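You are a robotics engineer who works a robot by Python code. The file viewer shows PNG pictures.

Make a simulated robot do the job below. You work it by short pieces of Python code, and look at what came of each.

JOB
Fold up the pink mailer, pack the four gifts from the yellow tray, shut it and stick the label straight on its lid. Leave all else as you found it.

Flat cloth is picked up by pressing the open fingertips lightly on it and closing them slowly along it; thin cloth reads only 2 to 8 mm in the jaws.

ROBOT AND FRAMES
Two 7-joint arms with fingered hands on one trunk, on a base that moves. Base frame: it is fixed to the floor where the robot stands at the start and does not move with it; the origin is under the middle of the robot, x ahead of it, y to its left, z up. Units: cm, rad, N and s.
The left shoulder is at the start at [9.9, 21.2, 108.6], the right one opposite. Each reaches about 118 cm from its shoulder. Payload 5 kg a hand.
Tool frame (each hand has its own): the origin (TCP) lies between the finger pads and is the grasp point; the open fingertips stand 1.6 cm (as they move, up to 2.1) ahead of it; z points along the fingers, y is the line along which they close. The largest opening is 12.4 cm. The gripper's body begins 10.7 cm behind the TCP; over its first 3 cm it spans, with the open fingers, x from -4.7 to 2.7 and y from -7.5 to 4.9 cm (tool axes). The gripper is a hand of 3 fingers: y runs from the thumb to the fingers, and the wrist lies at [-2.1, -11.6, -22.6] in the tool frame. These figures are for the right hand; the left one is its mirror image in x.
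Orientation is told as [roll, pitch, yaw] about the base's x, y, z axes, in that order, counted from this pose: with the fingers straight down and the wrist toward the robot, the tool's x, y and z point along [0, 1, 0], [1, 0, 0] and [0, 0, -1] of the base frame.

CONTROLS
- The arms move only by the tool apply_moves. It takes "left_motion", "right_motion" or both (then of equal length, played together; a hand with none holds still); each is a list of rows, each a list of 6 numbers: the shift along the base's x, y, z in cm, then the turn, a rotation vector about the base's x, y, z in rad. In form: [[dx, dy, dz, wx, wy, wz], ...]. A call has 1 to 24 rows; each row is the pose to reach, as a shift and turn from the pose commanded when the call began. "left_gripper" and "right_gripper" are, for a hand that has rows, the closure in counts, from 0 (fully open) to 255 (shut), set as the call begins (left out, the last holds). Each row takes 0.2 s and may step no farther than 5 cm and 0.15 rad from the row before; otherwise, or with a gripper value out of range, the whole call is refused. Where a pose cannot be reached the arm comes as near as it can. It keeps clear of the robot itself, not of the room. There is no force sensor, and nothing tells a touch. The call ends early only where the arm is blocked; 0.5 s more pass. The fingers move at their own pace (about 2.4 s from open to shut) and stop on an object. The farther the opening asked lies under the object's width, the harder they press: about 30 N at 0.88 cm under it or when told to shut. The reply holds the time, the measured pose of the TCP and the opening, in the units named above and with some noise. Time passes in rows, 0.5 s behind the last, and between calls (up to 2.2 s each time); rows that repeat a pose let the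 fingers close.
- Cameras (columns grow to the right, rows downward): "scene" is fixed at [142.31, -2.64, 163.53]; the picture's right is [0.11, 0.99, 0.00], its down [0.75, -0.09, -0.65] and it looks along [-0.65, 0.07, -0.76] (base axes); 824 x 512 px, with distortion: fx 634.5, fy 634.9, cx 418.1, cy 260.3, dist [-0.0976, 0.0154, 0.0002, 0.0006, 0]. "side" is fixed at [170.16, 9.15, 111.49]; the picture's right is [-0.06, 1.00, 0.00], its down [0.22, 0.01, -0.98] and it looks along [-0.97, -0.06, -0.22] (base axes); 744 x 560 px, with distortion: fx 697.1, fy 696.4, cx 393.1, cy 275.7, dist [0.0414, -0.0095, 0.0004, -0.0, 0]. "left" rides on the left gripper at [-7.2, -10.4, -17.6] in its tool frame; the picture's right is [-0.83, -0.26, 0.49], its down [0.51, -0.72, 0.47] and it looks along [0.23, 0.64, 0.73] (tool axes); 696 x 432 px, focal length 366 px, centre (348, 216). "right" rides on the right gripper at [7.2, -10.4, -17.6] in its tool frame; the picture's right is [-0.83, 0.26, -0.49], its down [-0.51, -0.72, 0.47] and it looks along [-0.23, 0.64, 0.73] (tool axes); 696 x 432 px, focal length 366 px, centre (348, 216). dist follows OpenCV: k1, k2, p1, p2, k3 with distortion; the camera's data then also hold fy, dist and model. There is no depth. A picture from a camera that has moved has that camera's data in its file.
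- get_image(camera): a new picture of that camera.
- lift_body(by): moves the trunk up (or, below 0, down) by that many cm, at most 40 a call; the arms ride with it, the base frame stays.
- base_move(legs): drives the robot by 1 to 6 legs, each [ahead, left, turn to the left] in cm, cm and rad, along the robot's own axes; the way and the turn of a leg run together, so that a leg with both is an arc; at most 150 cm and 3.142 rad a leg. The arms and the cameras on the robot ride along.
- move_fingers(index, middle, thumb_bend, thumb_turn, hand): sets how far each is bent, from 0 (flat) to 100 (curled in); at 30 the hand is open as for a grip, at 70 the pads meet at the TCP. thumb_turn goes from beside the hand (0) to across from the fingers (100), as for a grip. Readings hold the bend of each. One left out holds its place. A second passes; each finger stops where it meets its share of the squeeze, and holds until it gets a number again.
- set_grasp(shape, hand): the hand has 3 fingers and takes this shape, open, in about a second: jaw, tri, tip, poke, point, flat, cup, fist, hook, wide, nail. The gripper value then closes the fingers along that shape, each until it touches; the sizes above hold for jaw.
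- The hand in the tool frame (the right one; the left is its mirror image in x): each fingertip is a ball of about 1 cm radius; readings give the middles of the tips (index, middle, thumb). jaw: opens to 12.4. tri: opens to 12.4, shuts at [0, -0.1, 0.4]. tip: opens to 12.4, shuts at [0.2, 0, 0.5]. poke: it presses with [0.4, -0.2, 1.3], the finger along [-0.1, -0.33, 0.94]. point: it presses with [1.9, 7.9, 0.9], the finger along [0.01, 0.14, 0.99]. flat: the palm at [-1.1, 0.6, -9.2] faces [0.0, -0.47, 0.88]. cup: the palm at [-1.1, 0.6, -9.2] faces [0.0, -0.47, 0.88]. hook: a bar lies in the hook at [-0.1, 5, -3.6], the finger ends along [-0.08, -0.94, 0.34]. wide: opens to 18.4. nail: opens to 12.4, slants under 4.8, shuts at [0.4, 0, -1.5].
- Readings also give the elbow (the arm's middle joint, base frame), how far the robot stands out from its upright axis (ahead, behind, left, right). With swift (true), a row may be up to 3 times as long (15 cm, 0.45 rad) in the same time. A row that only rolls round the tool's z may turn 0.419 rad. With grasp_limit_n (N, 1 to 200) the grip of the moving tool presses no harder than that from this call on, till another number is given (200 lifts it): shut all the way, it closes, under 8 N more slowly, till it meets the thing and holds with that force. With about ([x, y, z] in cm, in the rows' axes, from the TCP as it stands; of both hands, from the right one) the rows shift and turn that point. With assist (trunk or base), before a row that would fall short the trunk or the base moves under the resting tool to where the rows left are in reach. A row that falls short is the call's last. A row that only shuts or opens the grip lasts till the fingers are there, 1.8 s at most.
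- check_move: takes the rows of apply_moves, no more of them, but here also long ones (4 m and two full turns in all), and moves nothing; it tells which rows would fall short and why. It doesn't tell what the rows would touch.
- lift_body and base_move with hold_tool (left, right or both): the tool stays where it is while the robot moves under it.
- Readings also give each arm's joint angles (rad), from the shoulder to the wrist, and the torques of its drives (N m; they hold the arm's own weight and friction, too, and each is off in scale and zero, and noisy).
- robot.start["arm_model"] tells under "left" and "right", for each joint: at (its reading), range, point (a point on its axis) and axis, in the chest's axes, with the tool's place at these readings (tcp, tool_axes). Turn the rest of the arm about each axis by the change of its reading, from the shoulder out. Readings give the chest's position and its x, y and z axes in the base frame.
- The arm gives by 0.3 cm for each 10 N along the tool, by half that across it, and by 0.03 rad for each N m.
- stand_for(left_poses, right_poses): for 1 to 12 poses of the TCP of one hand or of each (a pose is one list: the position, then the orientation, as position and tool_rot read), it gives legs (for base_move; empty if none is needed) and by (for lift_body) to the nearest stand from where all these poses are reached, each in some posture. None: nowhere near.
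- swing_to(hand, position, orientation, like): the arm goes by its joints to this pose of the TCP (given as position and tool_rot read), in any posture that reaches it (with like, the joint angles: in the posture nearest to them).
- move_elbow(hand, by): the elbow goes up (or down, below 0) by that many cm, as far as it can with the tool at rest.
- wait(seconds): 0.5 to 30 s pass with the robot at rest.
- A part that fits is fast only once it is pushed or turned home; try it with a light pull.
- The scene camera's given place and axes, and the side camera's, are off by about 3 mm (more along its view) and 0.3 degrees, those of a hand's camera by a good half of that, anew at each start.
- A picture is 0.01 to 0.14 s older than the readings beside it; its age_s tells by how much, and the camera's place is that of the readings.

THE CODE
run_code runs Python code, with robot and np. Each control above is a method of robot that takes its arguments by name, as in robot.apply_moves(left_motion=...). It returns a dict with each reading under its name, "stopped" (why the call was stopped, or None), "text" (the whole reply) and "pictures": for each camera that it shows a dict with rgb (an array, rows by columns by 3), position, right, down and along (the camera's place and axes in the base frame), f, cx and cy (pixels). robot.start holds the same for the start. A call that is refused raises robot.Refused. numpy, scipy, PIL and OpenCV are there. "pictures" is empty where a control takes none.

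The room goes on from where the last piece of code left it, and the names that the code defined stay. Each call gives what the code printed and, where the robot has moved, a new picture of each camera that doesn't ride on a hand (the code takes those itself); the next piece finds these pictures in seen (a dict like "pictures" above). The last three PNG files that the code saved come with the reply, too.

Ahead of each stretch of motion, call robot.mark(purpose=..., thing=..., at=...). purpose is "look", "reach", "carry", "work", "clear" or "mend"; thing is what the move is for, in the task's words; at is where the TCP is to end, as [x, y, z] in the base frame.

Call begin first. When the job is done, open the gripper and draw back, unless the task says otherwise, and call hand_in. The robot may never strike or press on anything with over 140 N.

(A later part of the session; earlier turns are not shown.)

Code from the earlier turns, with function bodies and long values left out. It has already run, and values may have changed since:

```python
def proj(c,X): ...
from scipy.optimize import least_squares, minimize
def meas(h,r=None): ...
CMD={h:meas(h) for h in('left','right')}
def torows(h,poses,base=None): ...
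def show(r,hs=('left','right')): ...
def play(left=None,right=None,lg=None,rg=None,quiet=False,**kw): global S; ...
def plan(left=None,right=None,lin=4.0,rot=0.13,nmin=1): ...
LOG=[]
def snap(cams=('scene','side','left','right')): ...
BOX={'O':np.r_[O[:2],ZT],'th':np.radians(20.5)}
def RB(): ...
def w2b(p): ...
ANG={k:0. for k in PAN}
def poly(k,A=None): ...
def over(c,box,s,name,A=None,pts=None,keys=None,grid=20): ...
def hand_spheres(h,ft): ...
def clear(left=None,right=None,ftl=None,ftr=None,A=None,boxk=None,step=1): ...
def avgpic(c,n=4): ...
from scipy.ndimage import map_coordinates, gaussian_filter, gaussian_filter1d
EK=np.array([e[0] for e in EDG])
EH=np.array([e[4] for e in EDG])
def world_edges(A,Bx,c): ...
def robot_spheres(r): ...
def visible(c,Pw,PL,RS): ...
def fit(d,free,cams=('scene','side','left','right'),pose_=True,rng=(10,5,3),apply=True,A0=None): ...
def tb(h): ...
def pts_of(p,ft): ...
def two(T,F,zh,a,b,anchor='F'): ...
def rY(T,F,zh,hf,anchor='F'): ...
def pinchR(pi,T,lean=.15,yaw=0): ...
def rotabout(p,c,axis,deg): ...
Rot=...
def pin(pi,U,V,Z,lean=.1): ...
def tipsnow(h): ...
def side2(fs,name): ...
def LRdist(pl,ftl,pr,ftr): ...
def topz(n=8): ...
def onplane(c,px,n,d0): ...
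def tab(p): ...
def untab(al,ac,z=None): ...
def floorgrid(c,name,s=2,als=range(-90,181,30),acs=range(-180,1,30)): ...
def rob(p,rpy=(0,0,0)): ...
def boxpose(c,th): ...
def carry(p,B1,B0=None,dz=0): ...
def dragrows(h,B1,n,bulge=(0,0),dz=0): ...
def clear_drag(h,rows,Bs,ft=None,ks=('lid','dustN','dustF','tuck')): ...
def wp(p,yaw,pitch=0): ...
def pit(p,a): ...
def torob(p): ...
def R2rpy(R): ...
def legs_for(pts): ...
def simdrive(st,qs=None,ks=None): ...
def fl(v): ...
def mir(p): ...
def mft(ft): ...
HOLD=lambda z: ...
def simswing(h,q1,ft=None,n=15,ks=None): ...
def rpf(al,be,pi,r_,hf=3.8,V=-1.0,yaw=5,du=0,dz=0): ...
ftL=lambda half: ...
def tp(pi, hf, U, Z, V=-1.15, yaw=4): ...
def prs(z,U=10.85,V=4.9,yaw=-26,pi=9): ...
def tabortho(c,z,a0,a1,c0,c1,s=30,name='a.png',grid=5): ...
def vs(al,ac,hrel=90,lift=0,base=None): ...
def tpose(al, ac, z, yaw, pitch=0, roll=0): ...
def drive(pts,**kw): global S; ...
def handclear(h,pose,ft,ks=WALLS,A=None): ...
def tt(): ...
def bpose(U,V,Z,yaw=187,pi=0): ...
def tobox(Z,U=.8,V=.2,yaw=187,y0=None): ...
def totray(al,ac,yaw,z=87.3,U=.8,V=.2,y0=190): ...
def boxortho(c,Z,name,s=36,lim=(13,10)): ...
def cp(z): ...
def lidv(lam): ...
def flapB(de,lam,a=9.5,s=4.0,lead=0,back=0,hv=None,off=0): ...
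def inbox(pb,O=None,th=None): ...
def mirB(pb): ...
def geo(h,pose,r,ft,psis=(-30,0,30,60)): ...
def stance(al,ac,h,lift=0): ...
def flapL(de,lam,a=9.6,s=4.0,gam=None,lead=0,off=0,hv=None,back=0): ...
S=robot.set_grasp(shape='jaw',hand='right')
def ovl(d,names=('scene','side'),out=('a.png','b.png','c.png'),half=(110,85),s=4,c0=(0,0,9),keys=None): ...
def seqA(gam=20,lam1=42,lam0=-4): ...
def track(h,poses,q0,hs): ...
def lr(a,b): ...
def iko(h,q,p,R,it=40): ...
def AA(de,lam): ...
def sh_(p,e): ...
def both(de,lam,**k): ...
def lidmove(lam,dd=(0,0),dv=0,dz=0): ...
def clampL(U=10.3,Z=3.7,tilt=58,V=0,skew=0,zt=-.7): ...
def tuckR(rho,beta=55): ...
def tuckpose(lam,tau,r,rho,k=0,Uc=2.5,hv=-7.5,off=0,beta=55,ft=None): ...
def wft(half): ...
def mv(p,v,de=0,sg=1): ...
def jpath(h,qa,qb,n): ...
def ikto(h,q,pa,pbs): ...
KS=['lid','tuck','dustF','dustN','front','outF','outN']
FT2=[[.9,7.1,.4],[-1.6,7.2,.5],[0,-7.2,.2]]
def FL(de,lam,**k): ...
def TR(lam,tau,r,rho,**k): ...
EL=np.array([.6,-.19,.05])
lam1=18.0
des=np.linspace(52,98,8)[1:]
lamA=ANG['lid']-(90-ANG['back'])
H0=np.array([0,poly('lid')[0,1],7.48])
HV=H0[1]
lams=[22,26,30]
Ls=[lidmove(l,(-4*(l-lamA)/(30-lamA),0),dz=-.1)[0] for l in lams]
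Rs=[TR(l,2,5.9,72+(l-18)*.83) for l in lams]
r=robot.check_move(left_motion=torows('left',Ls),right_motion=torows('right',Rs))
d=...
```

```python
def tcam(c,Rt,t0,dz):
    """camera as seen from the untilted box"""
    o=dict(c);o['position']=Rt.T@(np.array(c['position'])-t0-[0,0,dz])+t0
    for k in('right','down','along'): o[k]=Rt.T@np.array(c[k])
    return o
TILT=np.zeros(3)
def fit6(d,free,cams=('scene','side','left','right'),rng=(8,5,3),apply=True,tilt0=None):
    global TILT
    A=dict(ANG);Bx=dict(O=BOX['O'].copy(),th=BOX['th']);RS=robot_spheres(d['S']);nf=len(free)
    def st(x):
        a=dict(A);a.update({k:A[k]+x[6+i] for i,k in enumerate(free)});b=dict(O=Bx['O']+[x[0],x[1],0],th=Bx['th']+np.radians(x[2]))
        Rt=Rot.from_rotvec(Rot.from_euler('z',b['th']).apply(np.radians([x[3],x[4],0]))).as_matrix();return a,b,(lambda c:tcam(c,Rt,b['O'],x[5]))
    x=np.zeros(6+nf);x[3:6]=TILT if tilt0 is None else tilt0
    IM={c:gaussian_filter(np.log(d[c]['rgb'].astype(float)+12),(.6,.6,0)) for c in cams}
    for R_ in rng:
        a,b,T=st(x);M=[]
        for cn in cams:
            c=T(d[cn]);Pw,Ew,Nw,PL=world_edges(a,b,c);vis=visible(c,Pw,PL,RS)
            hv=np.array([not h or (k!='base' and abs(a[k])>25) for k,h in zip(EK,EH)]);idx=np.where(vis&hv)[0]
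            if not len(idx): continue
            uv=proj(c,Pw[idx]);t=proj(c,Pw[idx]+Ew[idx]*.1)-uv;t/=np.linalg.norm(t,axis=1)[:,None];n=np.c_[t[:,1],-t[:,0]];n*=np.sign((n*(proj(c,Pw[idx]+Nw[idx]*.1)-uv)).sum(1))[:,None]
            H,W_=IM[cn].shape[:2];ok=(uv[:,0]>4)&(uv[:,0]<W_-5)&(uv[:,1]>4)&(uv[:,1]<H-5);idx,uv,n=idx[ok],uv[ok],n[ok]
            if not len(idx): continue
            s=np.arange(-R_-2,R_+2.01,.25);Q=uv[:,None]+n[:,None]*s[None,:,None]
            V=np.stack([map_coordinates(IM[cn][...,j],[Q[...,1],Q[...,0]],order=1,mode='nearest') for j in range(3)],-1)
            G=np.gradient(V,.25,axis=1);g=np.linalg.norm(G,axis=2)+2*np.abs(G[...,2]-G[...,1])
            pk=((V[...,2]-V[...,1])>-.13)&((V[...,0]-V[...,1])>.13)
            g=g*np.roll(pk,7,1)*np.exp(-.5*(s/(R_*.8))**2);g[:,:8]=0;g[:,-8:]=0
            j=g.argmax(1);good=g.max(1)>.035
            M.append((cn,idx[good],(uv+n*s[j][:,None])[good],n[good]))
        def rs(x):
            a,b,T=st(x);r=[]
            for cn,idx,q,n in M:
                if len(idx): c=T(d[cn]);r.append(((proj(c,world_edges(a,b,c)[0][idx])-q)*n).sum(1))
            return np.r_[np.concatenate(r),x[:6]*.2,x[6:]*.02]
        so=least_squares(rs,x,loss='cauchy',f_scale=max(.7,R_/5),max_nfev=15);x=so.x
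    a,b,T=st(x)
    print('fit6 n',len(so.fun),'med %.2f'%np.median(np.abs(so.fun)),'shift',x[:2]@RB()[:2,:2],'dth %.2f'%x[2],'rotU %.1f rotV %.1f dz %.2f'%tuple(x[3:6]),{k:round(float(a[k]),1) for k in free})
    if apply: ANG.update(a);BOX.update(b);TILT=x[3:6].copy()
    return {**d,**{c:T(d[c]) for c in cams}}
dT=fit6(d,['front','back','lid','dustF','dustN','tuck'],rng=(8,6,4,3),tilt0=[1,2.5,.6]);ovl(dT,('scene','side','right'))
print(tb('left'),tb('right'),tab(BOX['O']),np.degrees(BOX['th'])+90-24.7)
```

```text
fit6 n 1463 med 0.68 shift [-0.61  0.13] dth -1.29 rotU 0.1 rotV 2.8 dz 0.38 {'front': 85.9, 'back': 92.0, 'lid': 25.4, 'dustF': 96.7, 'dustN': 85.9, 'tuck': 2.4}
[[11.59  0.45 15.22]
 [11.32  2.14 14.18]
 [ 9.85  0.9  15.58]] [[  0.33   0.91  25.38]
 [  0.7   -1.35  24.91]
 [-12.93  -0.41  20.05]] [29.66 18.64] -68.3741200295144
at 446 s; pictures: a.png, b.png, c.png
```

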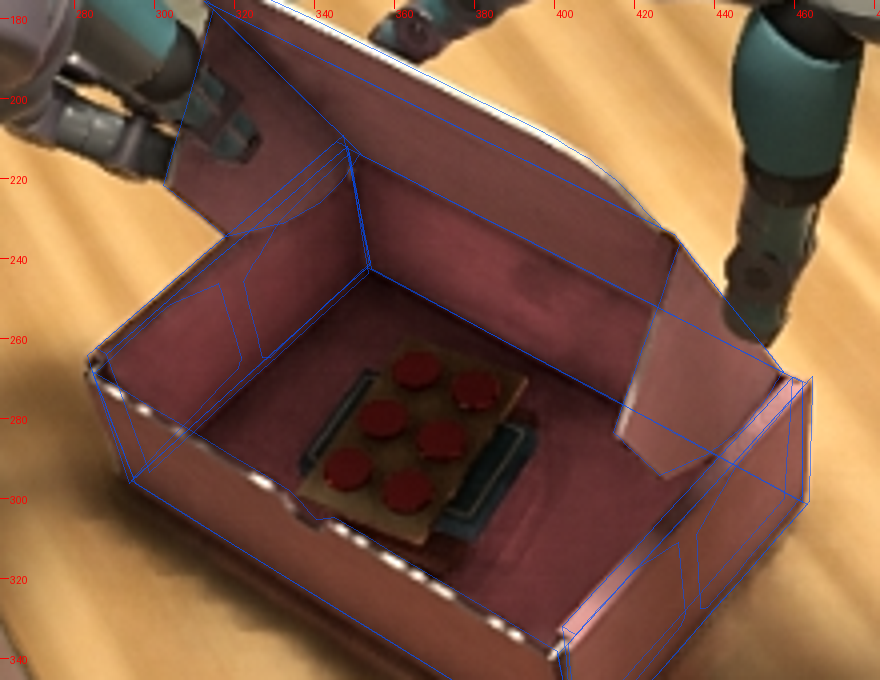

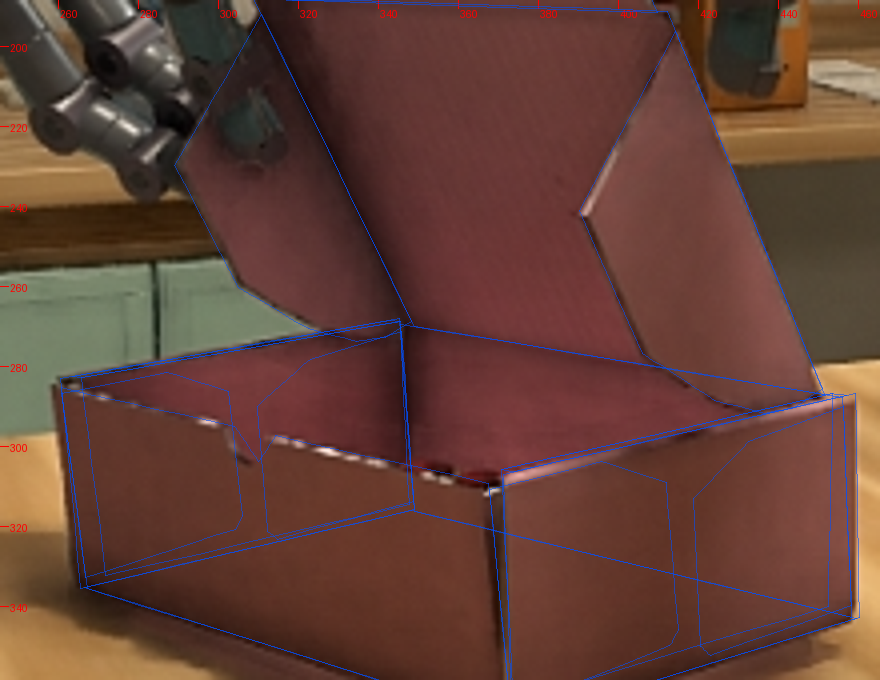

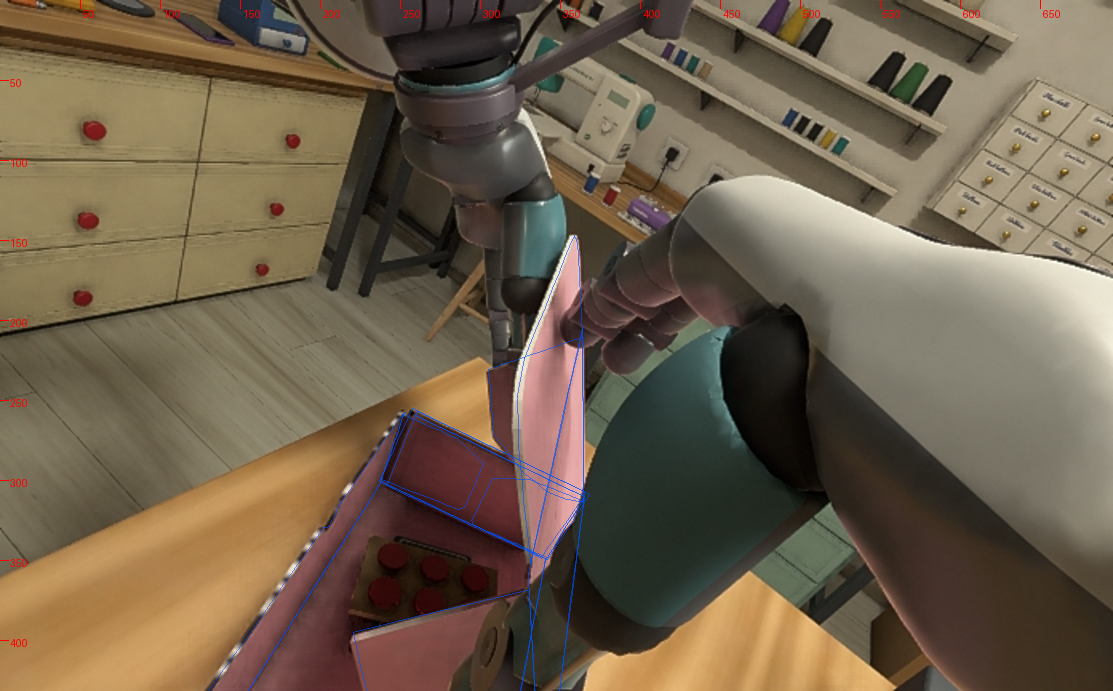

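```python
HL0,HR0=CMD['left'],CMD['right'];lamA=ANG['lid']-(90-ANG['back']);print(lamA)
HV=-7.25;hinge=(0,HV,7.48)
def Lnext(t,lam):
    p=rotabout(HL0,(11.55,0,0),(0,1,0),-2.8*t)
    c=w2b(p[0]);p=rotabout(p,c,(0,1,0),-1.5*t)
    p=rotabout(p,hinge,(-1,0,0),lam-lamA);return (p[0]+[0,0,.15*t],p[1])
lams=[31,35,39,44];ts=[.4,.8,1,1]
Ls=[Lnext(t,l) for t,l in zip(ts,lams)];Rs=[TR(l-1,0,r_,82+(l-30)*.75,off=o) for l,r_,o in zip(lams,(5.7,6.1,6.1,6.1),(.4,.35,.2,0))]
print([pts_of(p,FT2)[0] for p in Rs],[w2b(p[0]).round(2) for p in [HL0]+Ls])
r=robot.check_move(left_motion=torows('left',Ls),right_motion=torows('right',Rs));print(r['text'][:300])
if r['text'].startswith('every row'):
    play(Ls,Rs)
    ANG.update(lid=41,dustF=96,dustN=88,tuck=1)
    d=snap();dT=fit6(d,['front','back','lid','dustF','dustN','tuck'],rng=(10,6,4,3),tilt0=[0,.5,.1]);ovl(dT,('scene','side','right'))
    print(tb('left'),tb('right'),S['left_joint angles'],tab(BOX['O']),np.degrees(BOX['th'])+90-24.7)
```

```text
27.39139040537706
[array([-0.38,  1.66, 25.57]), array([-0.38,  3.17, 25.21]), array([-0.38,  4.5 , 24.35]), array([-0.38,  6.07, 23.13])] [array([11.52,  0.41, 15.04]), array([11.23,  0.87, 14.6 ]), array([10.93,  1.34, 14.07]), array([10.79,  1.77, 13.47]), array([10.79,  2.24, 12.67])]
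every row is in reach
left fingertips at the last pose, as now bent (base frame): [[73.9, -10.6, 94.9], [75.0, -11.2, 93.4], [75.5, -9.7, 94.9]]
right fingertips at the last pose, as now bent (base frame): [[84.5, -4.8, 105.1], [82.8, -3.3, 105.2], [93.0, 5.5, 100.0]]
left [ 74.68 -10.68  95.  ] [-0.85  0.29 -2.38] err [ 0.65 -0.26  0.23] 0.011 w 0.0 [71.0, 71.0, 69.0, 100.0] elb [77.62, -60.08, 107.3]
right [ 88.56   0.57 102.93] [-0.05 -0.38 -2.32] err [ 0.13 -0.   -0.06] 0.004 w 11.56 [31.0, 30.0, 34.0, 97.0] elb [143.52, 24.52, 110.95]
fit6 n 1141 med 0.63 shift [-0.09 -0.29] dth -0.39 rotU -0.1 rotV 0.5 dz -0.02 {'front': 84.2, 'back': 94.6, 'lid': 39.2, 'dustF': 96.5, 'dustN': 91.4, 'tuck': 1.9}
[[11.09  2.68 12.91]
 [10.89  4.   11.42]
 [ 9.36  3.12 13.  ]] [[ -0.47   6.3   23.13]
 [ -0.31   3.97  23.09]
 [-13.81   5.21  17.94]] [1.379, 1.052, -1.098, 2.311, 0.41, -1.82, 3.0] [29.64 18.94] -68.76100405085232
at 449 s; pictures: scene, side, a.png, b.png, c.png
```

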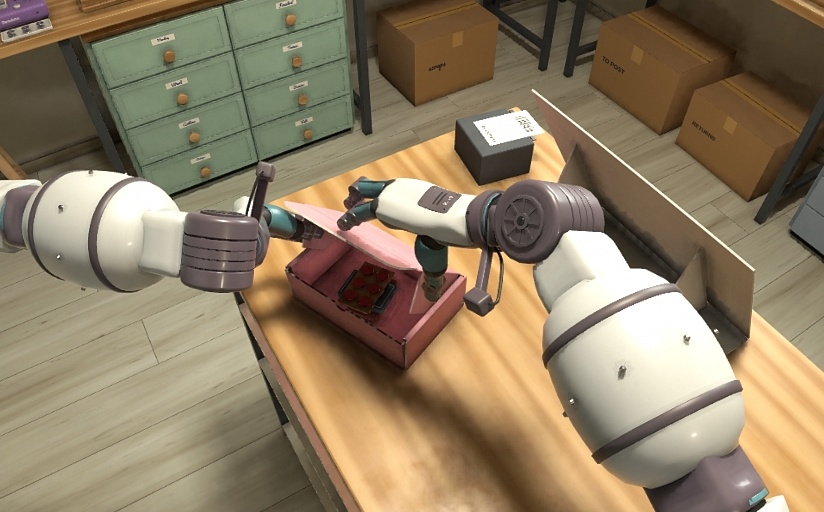

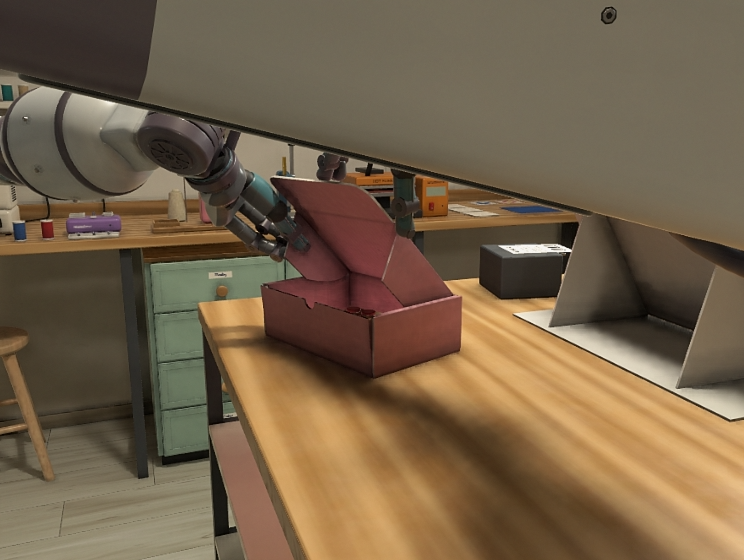

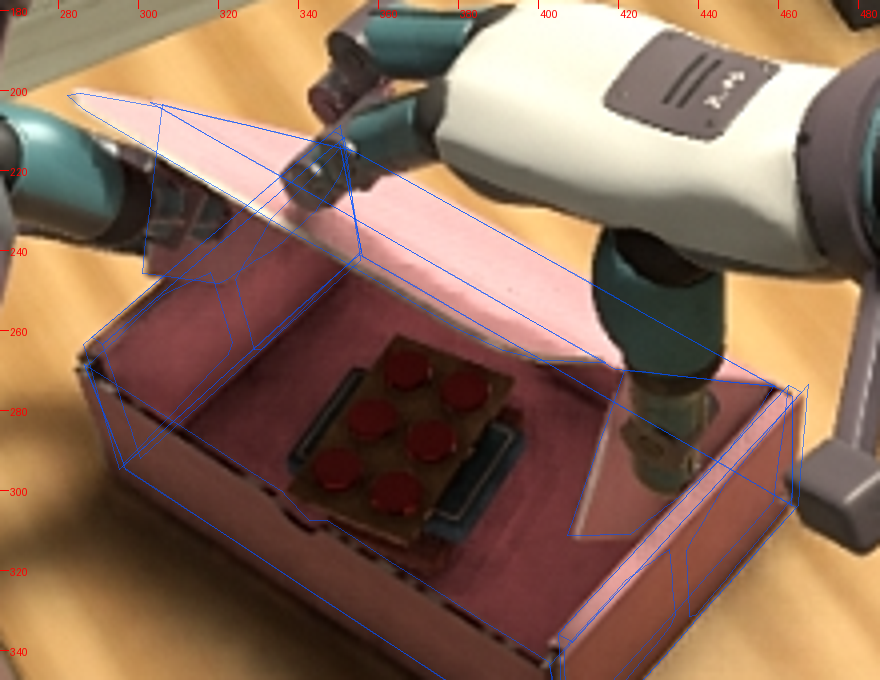

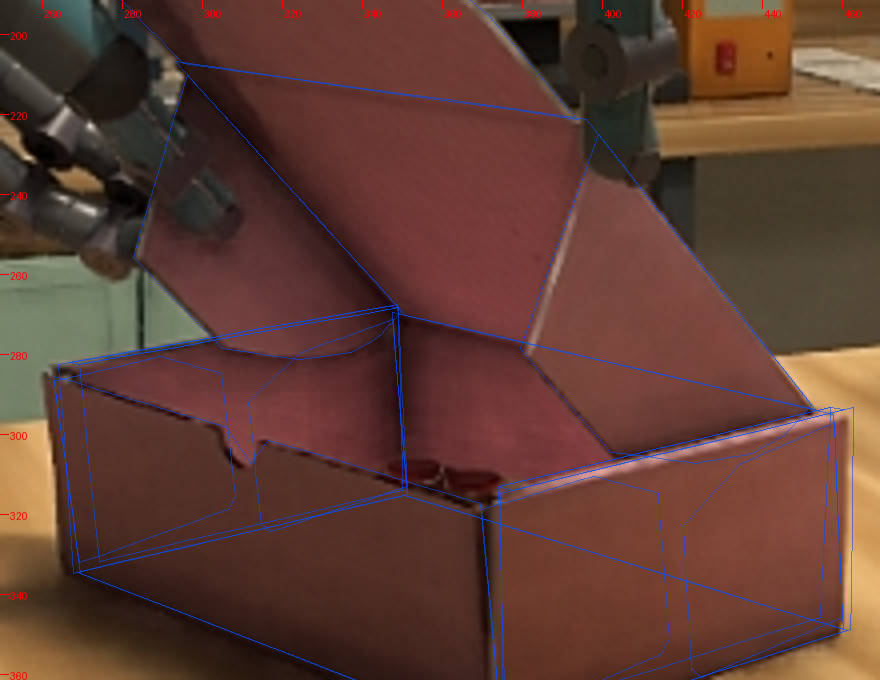

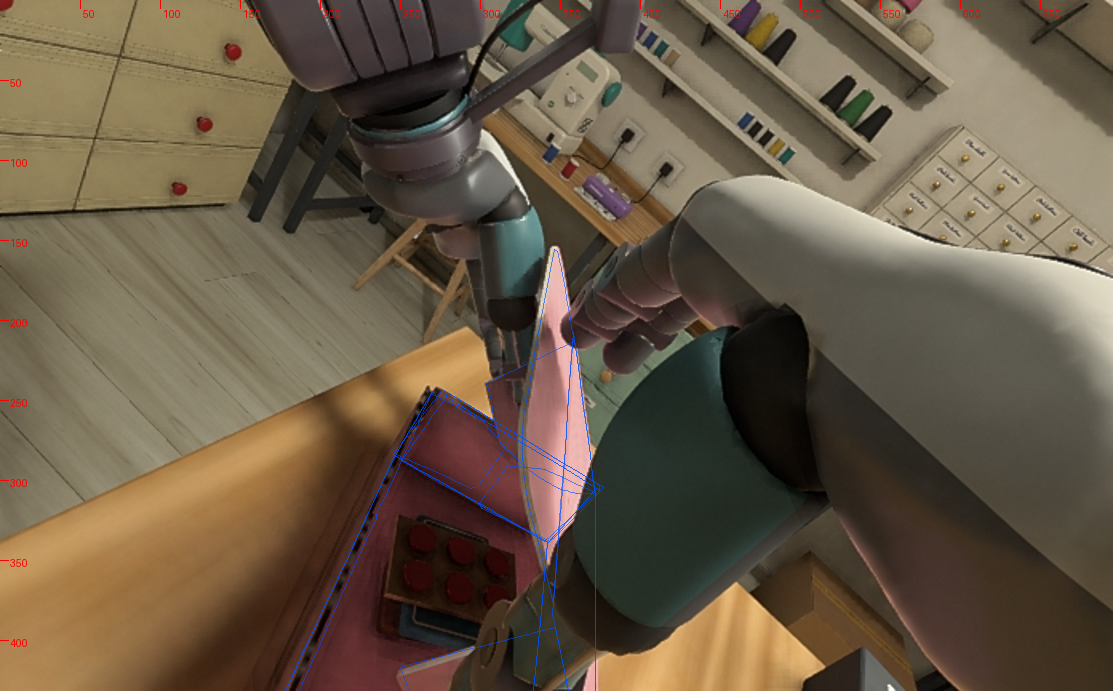

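```python
robot.mark(purpose='clear',thing='left dust flap of the pink mailer',at=(CMD['left'][0]).tolist())
play([CMD['left']],lg=190)
d=snap();dT=fit6(d,['front','back','lid','dustF','dustN','tuck'],rng=(8,5,3),tilt0=[0,0,0]);ovl(dT,('scene','side','right'))
print(tb('left'),tb('right'))
```

```text
left [ 74.59 -10.58  94.83] [-0.85  0.29 -2.38] err [ 0.56 -0.16  0.06] 0.008 w 3.46 [60.0, 58.0, 60.0, 100.0] elb [77.81, -60.4, 107.14]
fit6 n 1127 med 0.71 shift [-0.1  -0.09] dth -0.14 rotU -0.2 rotV 0.4 dz -0.01 {'front': 83.7, 'back': 94.6, 'lid': 37.6, 'dustF': 85.6, 'dustN': 91.7, 'tuck': 3.9}
[[13.    2.16 12.24]
 [12.96  3.9  10.48]
 [ 8.02  3.09 13.35]] [[ -0.38   6.47  23.11]
 [ -0.26   3.96  23.06]
 [-13.75   5.18  17.87]]
at 451 s; pictures: scene, side, a.png, b.png, c.png
```

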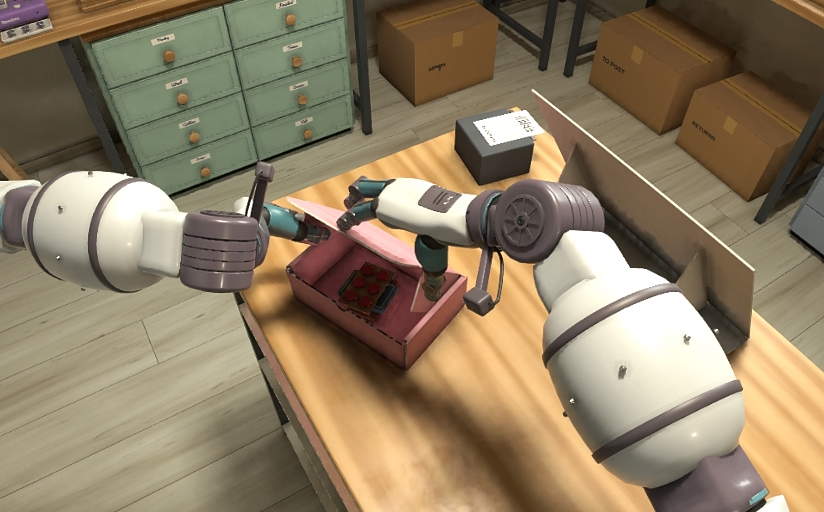

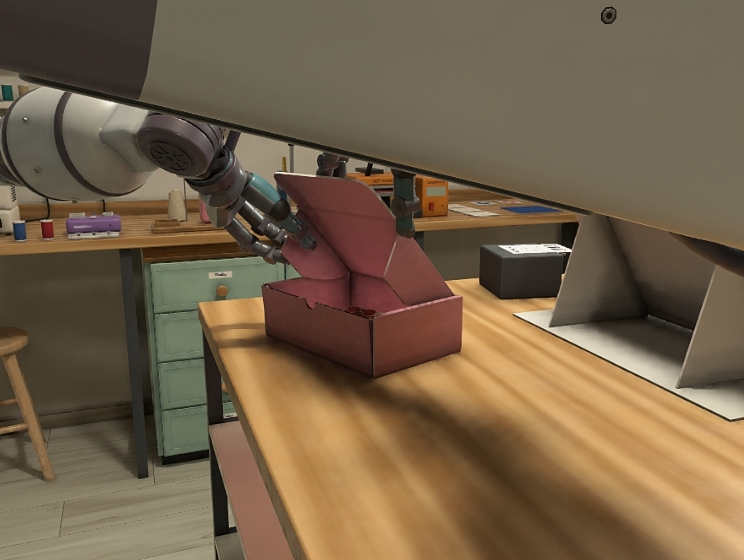

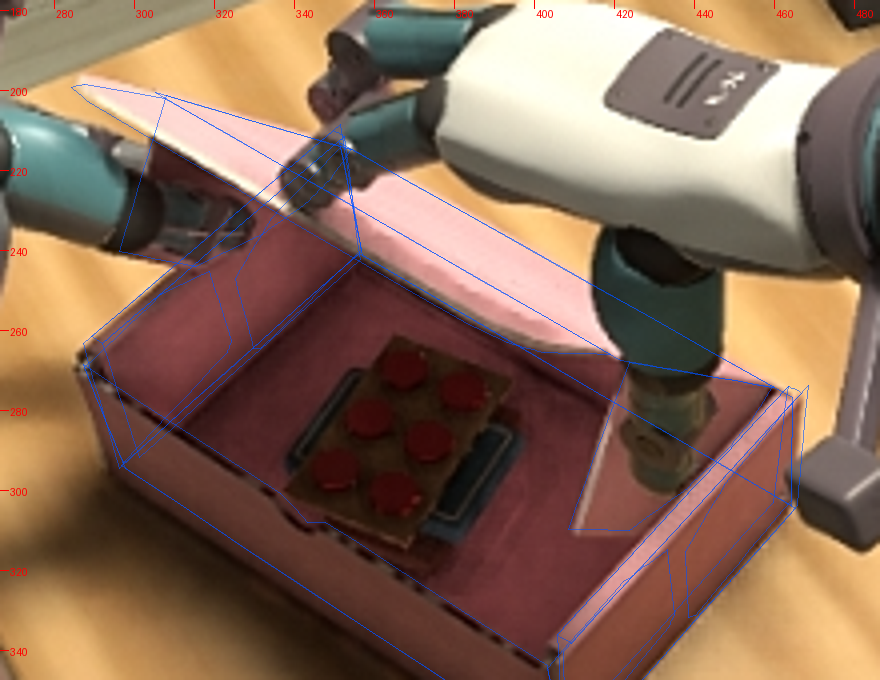

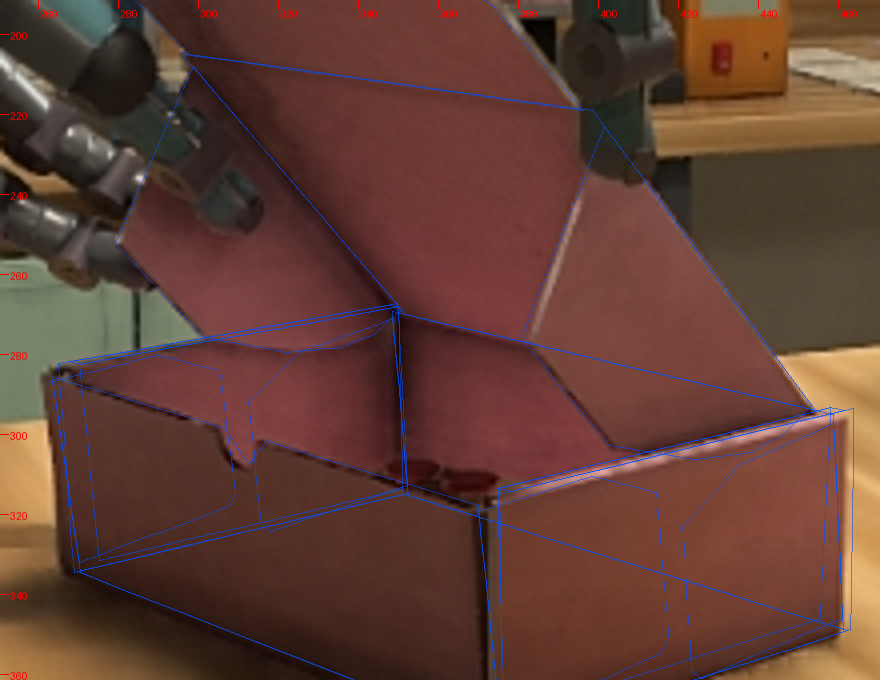

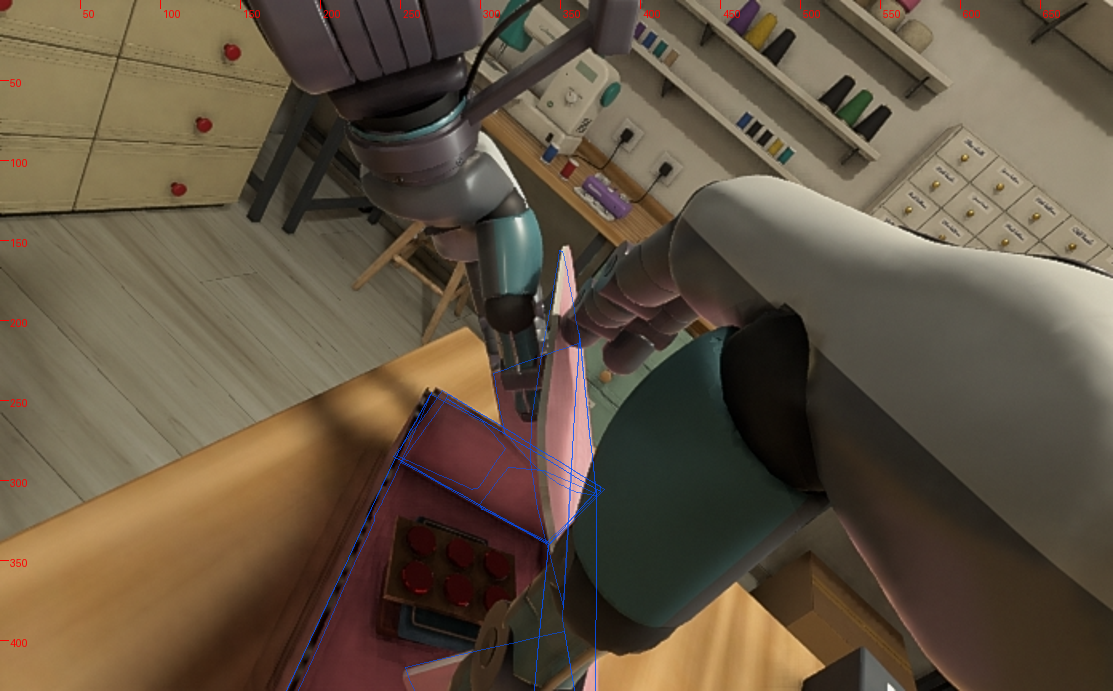

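```python
fit(d,['front','back','lid','tuck'],cams=('scene','side'),rng=(6,4,3));TILT=np.zeros(3)
e_,n_=lidv(43);Rb=RB()
lw=[mv(CMD['left'],2.5*e_+.4*n_+[.2,0,0],-4,1),mv(CMD['left'],4.8*e_+1.0*n_+[.5,0,0],-10,1),mv(CMD['left'],5*e_+1.5*n_+[9,0,0],-28,1)]
preL=sh_(inbox(clampL(U=18,Z=8.6)),EL)
pl=plan(left=lw+[preL],lin=3.5,rot=.145);print(len(pl['left']))
clear(pl['left'],None,ftL(2.9),FT2,boxk=KS)
r=robot.check_move(left_motion=torows('left',pl['left'][:24]));print(r['text'][:60])
if r['text'].startswith('every row'):
    robot.mark(purpose='reach',thing='end of the pink mailer, to steady it',at=preL[0].tolist())
    play(pl['left'])
    S=robot.set_grasp(shape='wide',hand='left');show(S);print(S['left_fingertips'],tb('left'),S['left_joint angles'])
    d=snap();fit(d,['front','back','lid','dustF','dustN','tuck'],rng=(6,4,3));ovl(d,('side','left','right'))
```

```text
fit n 764 med 0.71 shift [0.13 0.18] dth -0.01 {'front': (np.float64(85.2), np.float64(0.5)), 'back': (np.float64(93.5), np.float64(0.4)), 'lid': (np.float64(38.8), np.float64(0.5)), 'tuck': (np.float64(3.6), np.float64(0.6))}
13
left q [ 1.07  1.34 -0.88  1.71  2.43 -0.47 -0.05] elbow [ 81.47 -73.3  112.41]
{'l:table': (5.6, 'middle', 12), 'l:lid': (2.9, 'thumb', 0), 'l:tuck': (2.3, 'thumb', 0), 'l:dustF': (1.7, 'middle', 0), 'l:front': (5.1, 'middle', 0), 'l:outF': (4.0, 'index', 12), 'L-R': (7.5, 'thumb', 'index', 0)}
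every row is in reach
left fingertips at the last pose, as n
left [ 67.68 -13.19  90.51] [-1.01 -0.    2.36] err [ 0.66 -0.02  0.23] 0.010 w 3.4 [60.0, 60.0, 59.0, 100.0] elb [90.97, -67.61, 90.7]
left [ 67.66 -13.2   90.51] [-1.01 -0.    2.36] err [ 0.64 -0.03  0.23] 0.010 w 17.54 [15.0, 17.0, 0.0, 100.0] elb [90.97, -67.61, 90.7]
right [ 88.5    0.64 102.9 ] [-0.04 -0.39 -2.32] err [ 0.07  0.07 -0.09] 0.008 w 11.53 [37.0, 30.0, 34.0, 97.0] elb [143.25, 24.71, 111.06]
[[-0.94, 10.05, -1.87], [1.52, 10.03, -1.63], [0.24, -10.15, -1.61]] [[ 18.26 -10.14  10.23]
 [ 19.36 -10.13   8.01]
 [ 18.84  10.05   9.03]] [0.607, 0.817, 0.086, 1.723, 1.637, -1.011, 0.344]
fit n 1400 med 0.81 shift [-0.13  0.15] dth -0.05 {'front': (np.float64(86.1), np.float64(0.2)), 'back': (np.float64(94.4), np.float64(0.2)), 'lid': (np.float64(38.3), np.float64(0.3)), 'dustF': (np.float64(87.0), np.float64(0.5)), 'dustN': (np.float64(91.4), np.float64(0.4)), 'tuck': (np.float64(1.9), np.float64(0.2))}
at 461 s; pictures: scene, side, a.png, b.png, c.png
```

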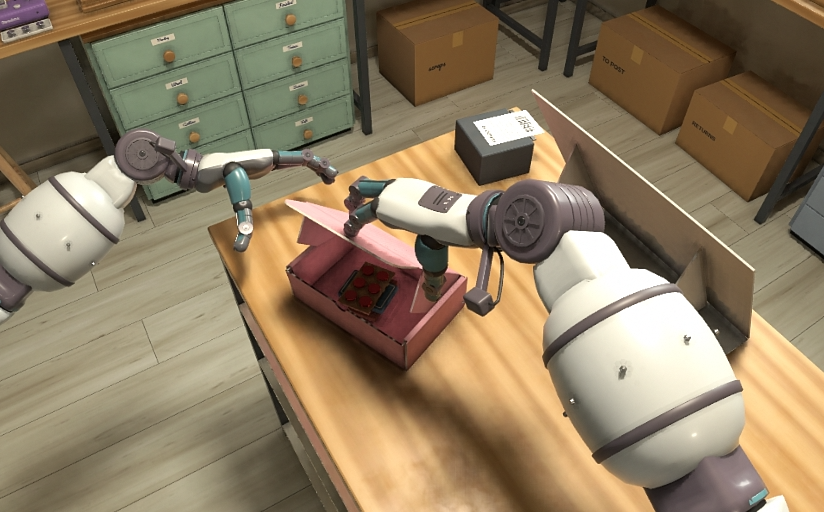

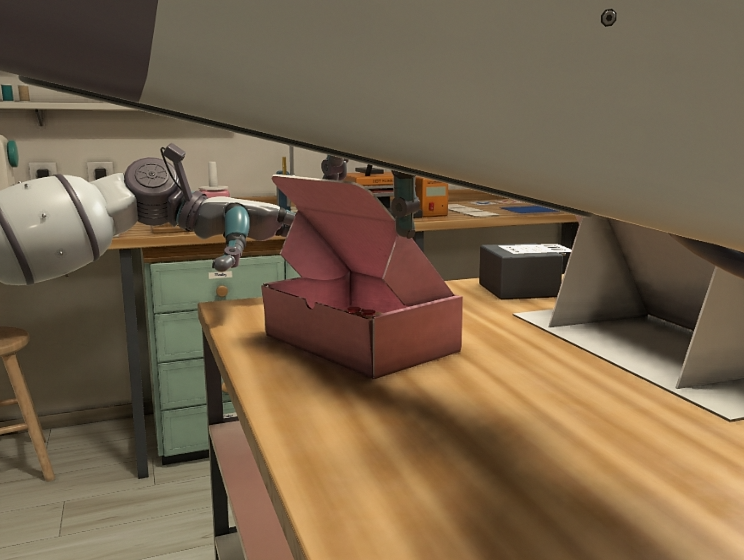

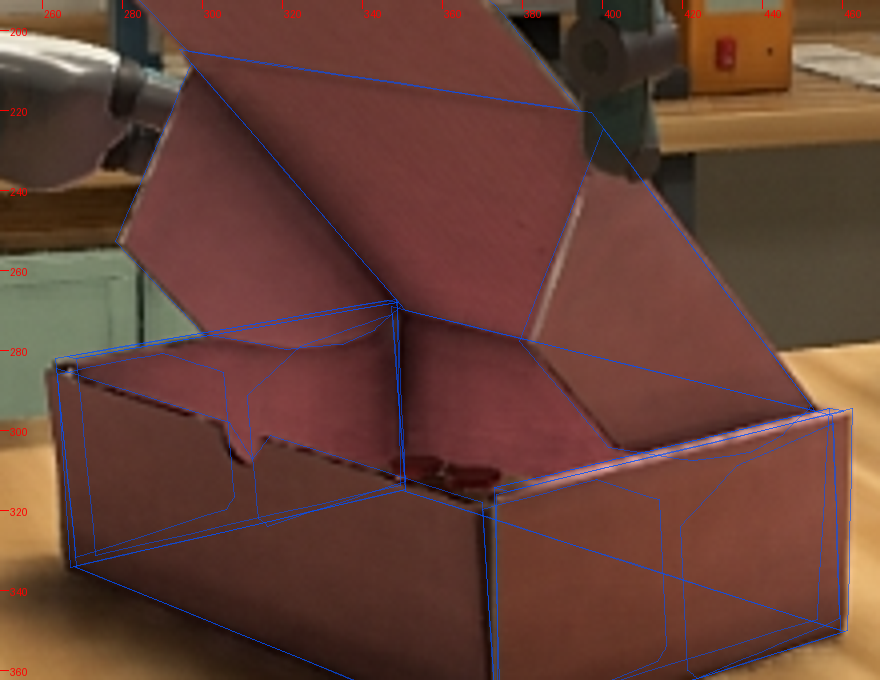

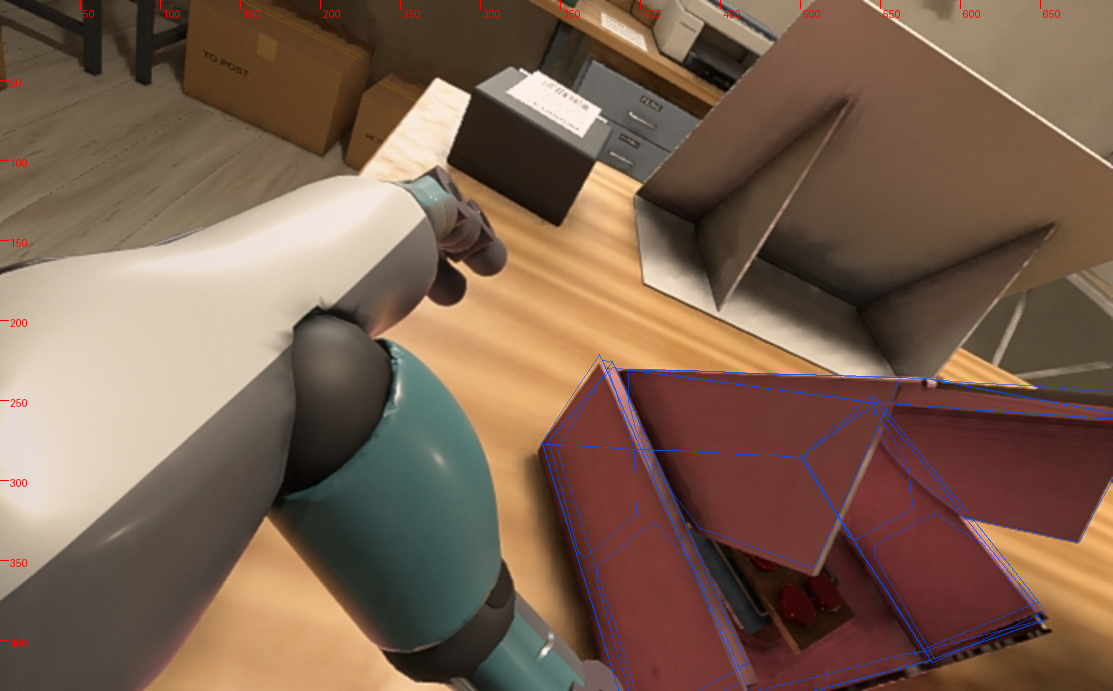

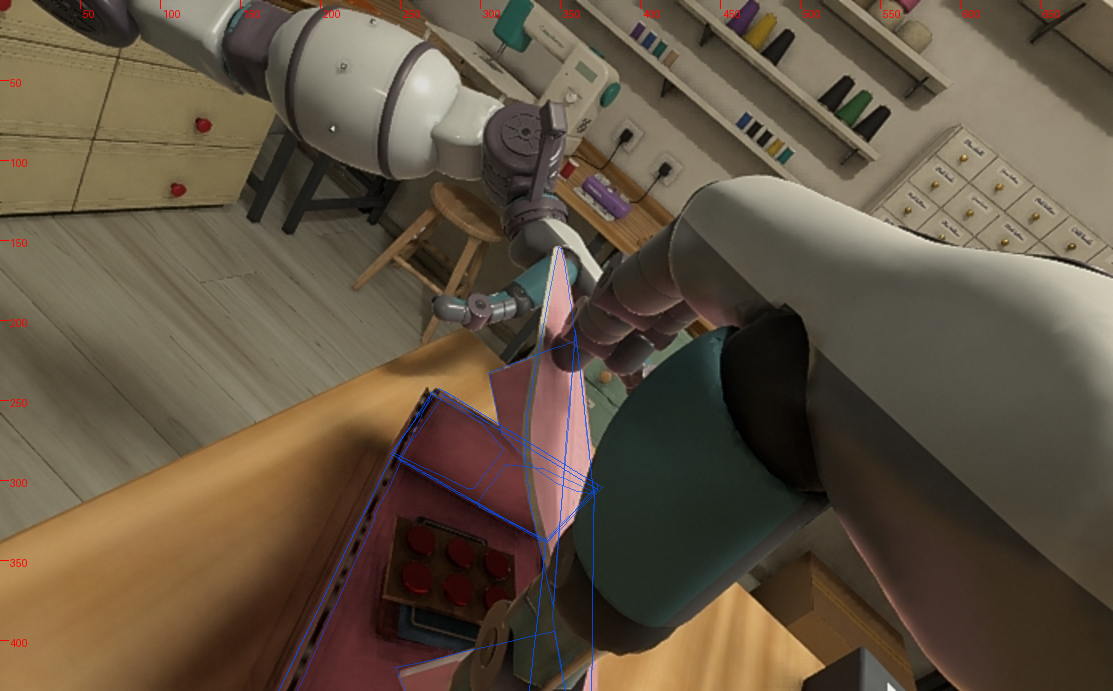

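```python
print(tb('right'),S['right_fingertips'])
EL=np.array([.64,-.1,.15])
cl=sh_(inbox(clampL(U=10.0,Z=3.6,zt=-.6,V=.1)),EL)
pl=plan(left=[cl],lin=3.)
clear(pl['left'],None,S['left_fingertips'],S['right_fingertips'],boxk=KS+['back'])
r=robot.check_move(left_motion=torows('left',pl['left']));print(r['text'][:60])
if r['text'].startswith('every row'):
    robot.mark(purpose='reach',thing='end of the pink mailer, to steady it',at=cl[0].tolist())
    play(pl['left'])
    print(tb('left'))
    d=snap();ovl(d,('side','left','scene'))
```

```text
[[ -1.4    5.89  22.37]
 [ -0.24   3.61  23.07]
 [-13.7    5.    17.95]] [[0.76, 5.85, 0.66], [-1.55, 7.15, 0.53], [0.09, -7.22, 0.13]]
left q [ 0.61  0.73 -0.03  1.76  1.5  -0.91  0.4 ] elbow [ 93.06 -65.19  87.54]
{'l:table': (1.7, 'middle', 3), 'l:lid': (3.1, 'index', 3), 'l:dustF': (3.3, 'index', 3), 'l:front': (1.1, 'thumb', 3), 'l:outF': (1.2, 'thumb', 3), 'l:back': (2.3, 'middle', 3), 'L-R': (20.3, 'cam', 'middle', 3)}
every row is in reach
left fingertips at the last pose, as n
left [73.52 -7.88 85.45] [-1.01 -0.    2.36] err [ 0.76 -0.21  0.22] 0.011 w 18.4 [15.0, 16.0, 0.0, 100.0] elb [93.12, -65.71, 87.04]
[[10.64 -9.81  5.22]
 [11.75 -9.96  3.03]
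 [11.29 10.47  4.43]]
at 465 s; pictures: scene, side, a.png, b.png, c.png
```

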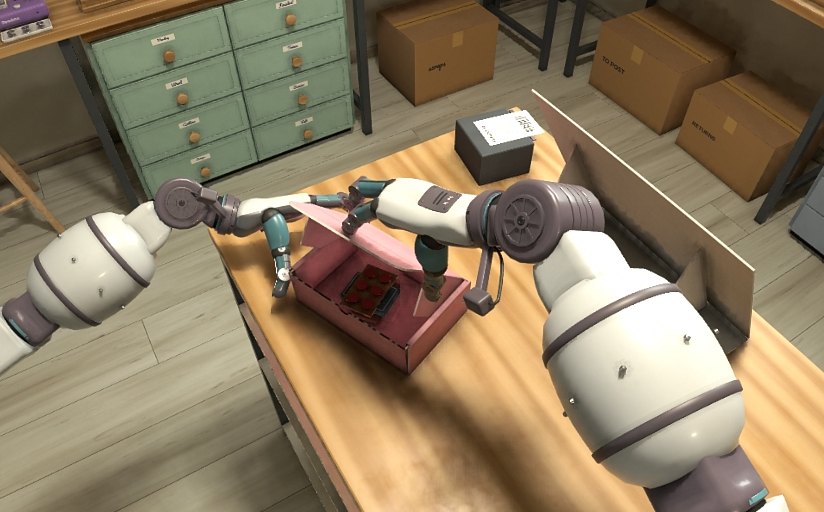

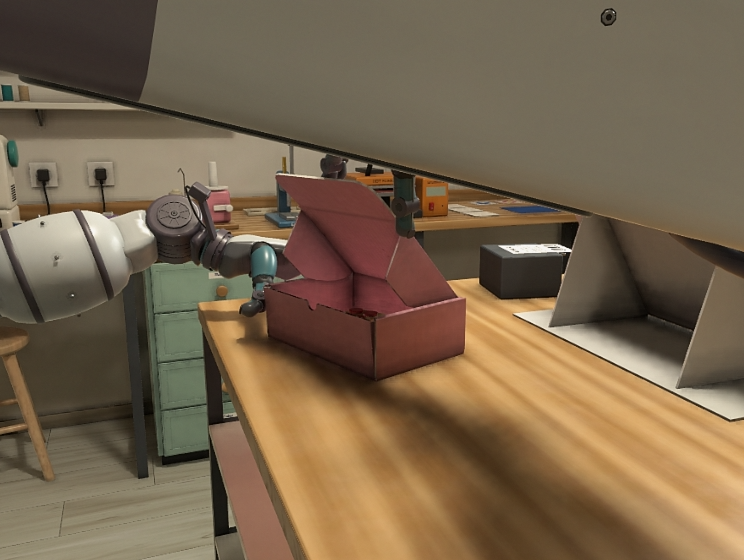

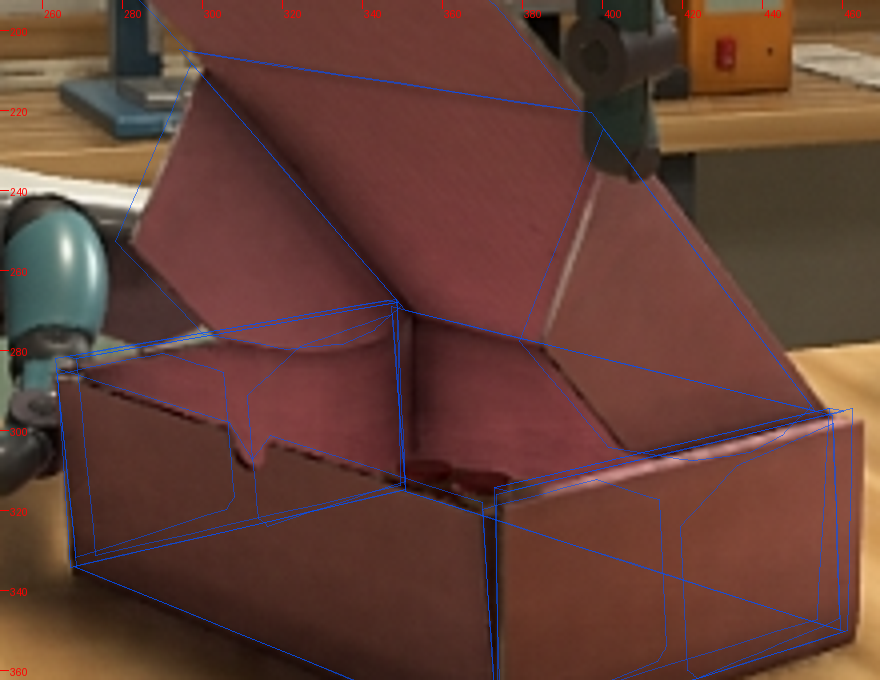

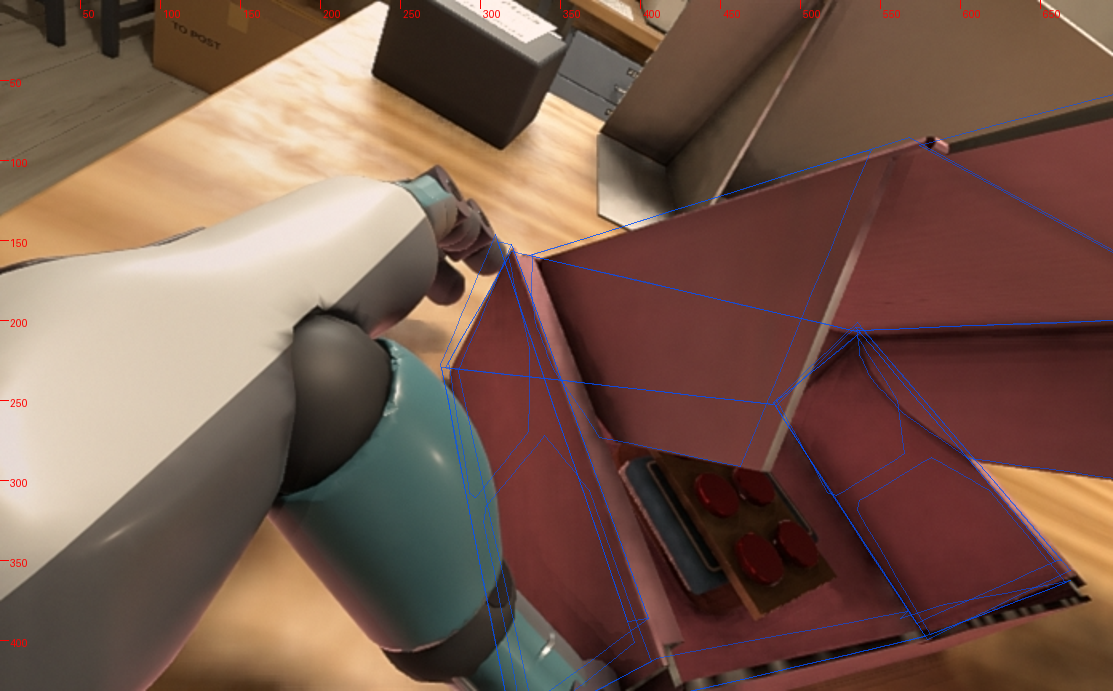

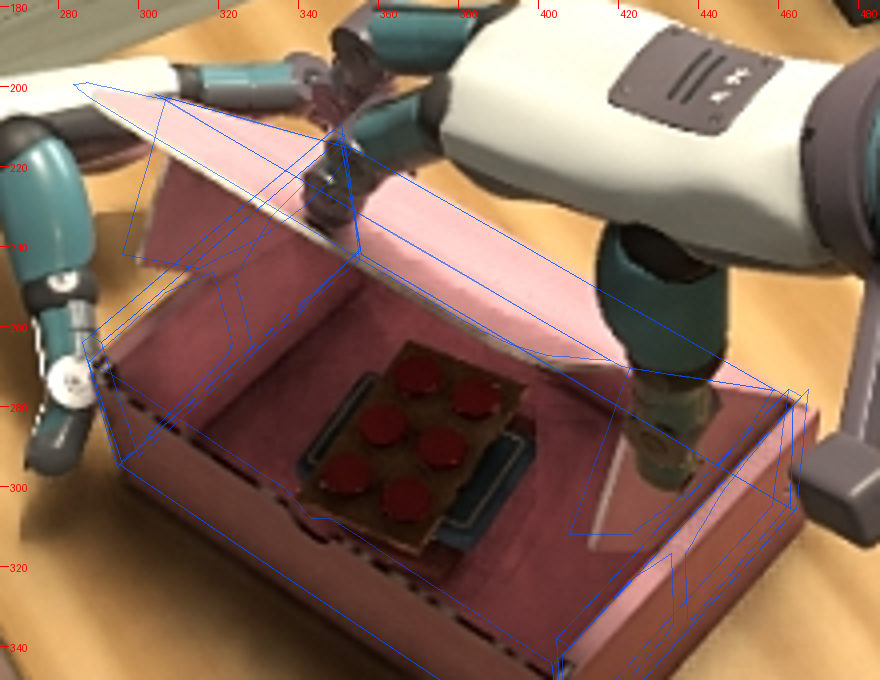

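```python
BOX['O']=BOX['O']+RB()@np.array([-1.,0,0])
d={c:avgpic(c,3) for c in('scene','side','left','right')};d['S']=S;LOG.append(d)
fit(d,['front','back','lid','dustF','dustN','tuck'],rng=(8,5,3))
print(tipsnow('left'),tipsnow('right'))
hs=hand_spheres('left',S['left_fingertips']);pm=meas('left');Pw=hs[:,:3]@pm[1].T+pm[0]
print(w2b(Pw[hs[:,4]==2])[[0,4,9,14]].round(1),w2b(Pw[hs[:,4]==0])[[0,4,9,14]].round(1))
pp=Pw[[0,4,9,14,15,19,24,29,30,34,39,44]]
over(d['scene'],np.array([230,180,380,310]),6,'a.png',pts=pp,keys=['front','outF','back'],grid=10)
over(d['side'],np.array([200,220,330,350]),7,'b.png',pts=pp,keys=['front','outF'],grid=10)
over(d['right'],np.array([170,150,450,380]),3.5,'c.png',pts=pp,keys=['front','outF','back'],grid=20)
```

```text
fit n 1459 med 0.81 shift [0.31 0.06] dth -0.51 {'front': (np.float64(84.8), np.float64(0.2)), 'back': (np.float64(94.3), np.float64(0.2)), 'lid': (np.float64(38.2), np.float64(0.2)), 'dustF': (np.float64(88.6), np.float64(0.4)), 'dustN': (np.float64(91.2), np.float64(0.6)), 'tuck': (np.float64(1.8), np.float64(0.2))}
[[11.43 -9.9   5.1 ]
 [12.64 -9.97  2.8 ]
 [11.87 10.54  4.2 ]] [[ -0.45   5.92  22.6 ]
 [  0.39   3.65  23.1 ]
 [-13.04   4.84  17.9 ]]
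[[20.6  4.6 10.8]
 [17.8  9.5  8.6]
 [14.3 10.8  6.2]
 [11.9 10.5  4.4]] [[17.9 -3.5  9.8]
 [15.4 -8.3  8. ]
 [13.1 -9.6  6.4]
 [11.4 -9.8  5.2]]
at 470 s; pictures: scene, side, a.png, b.png, c.png
```

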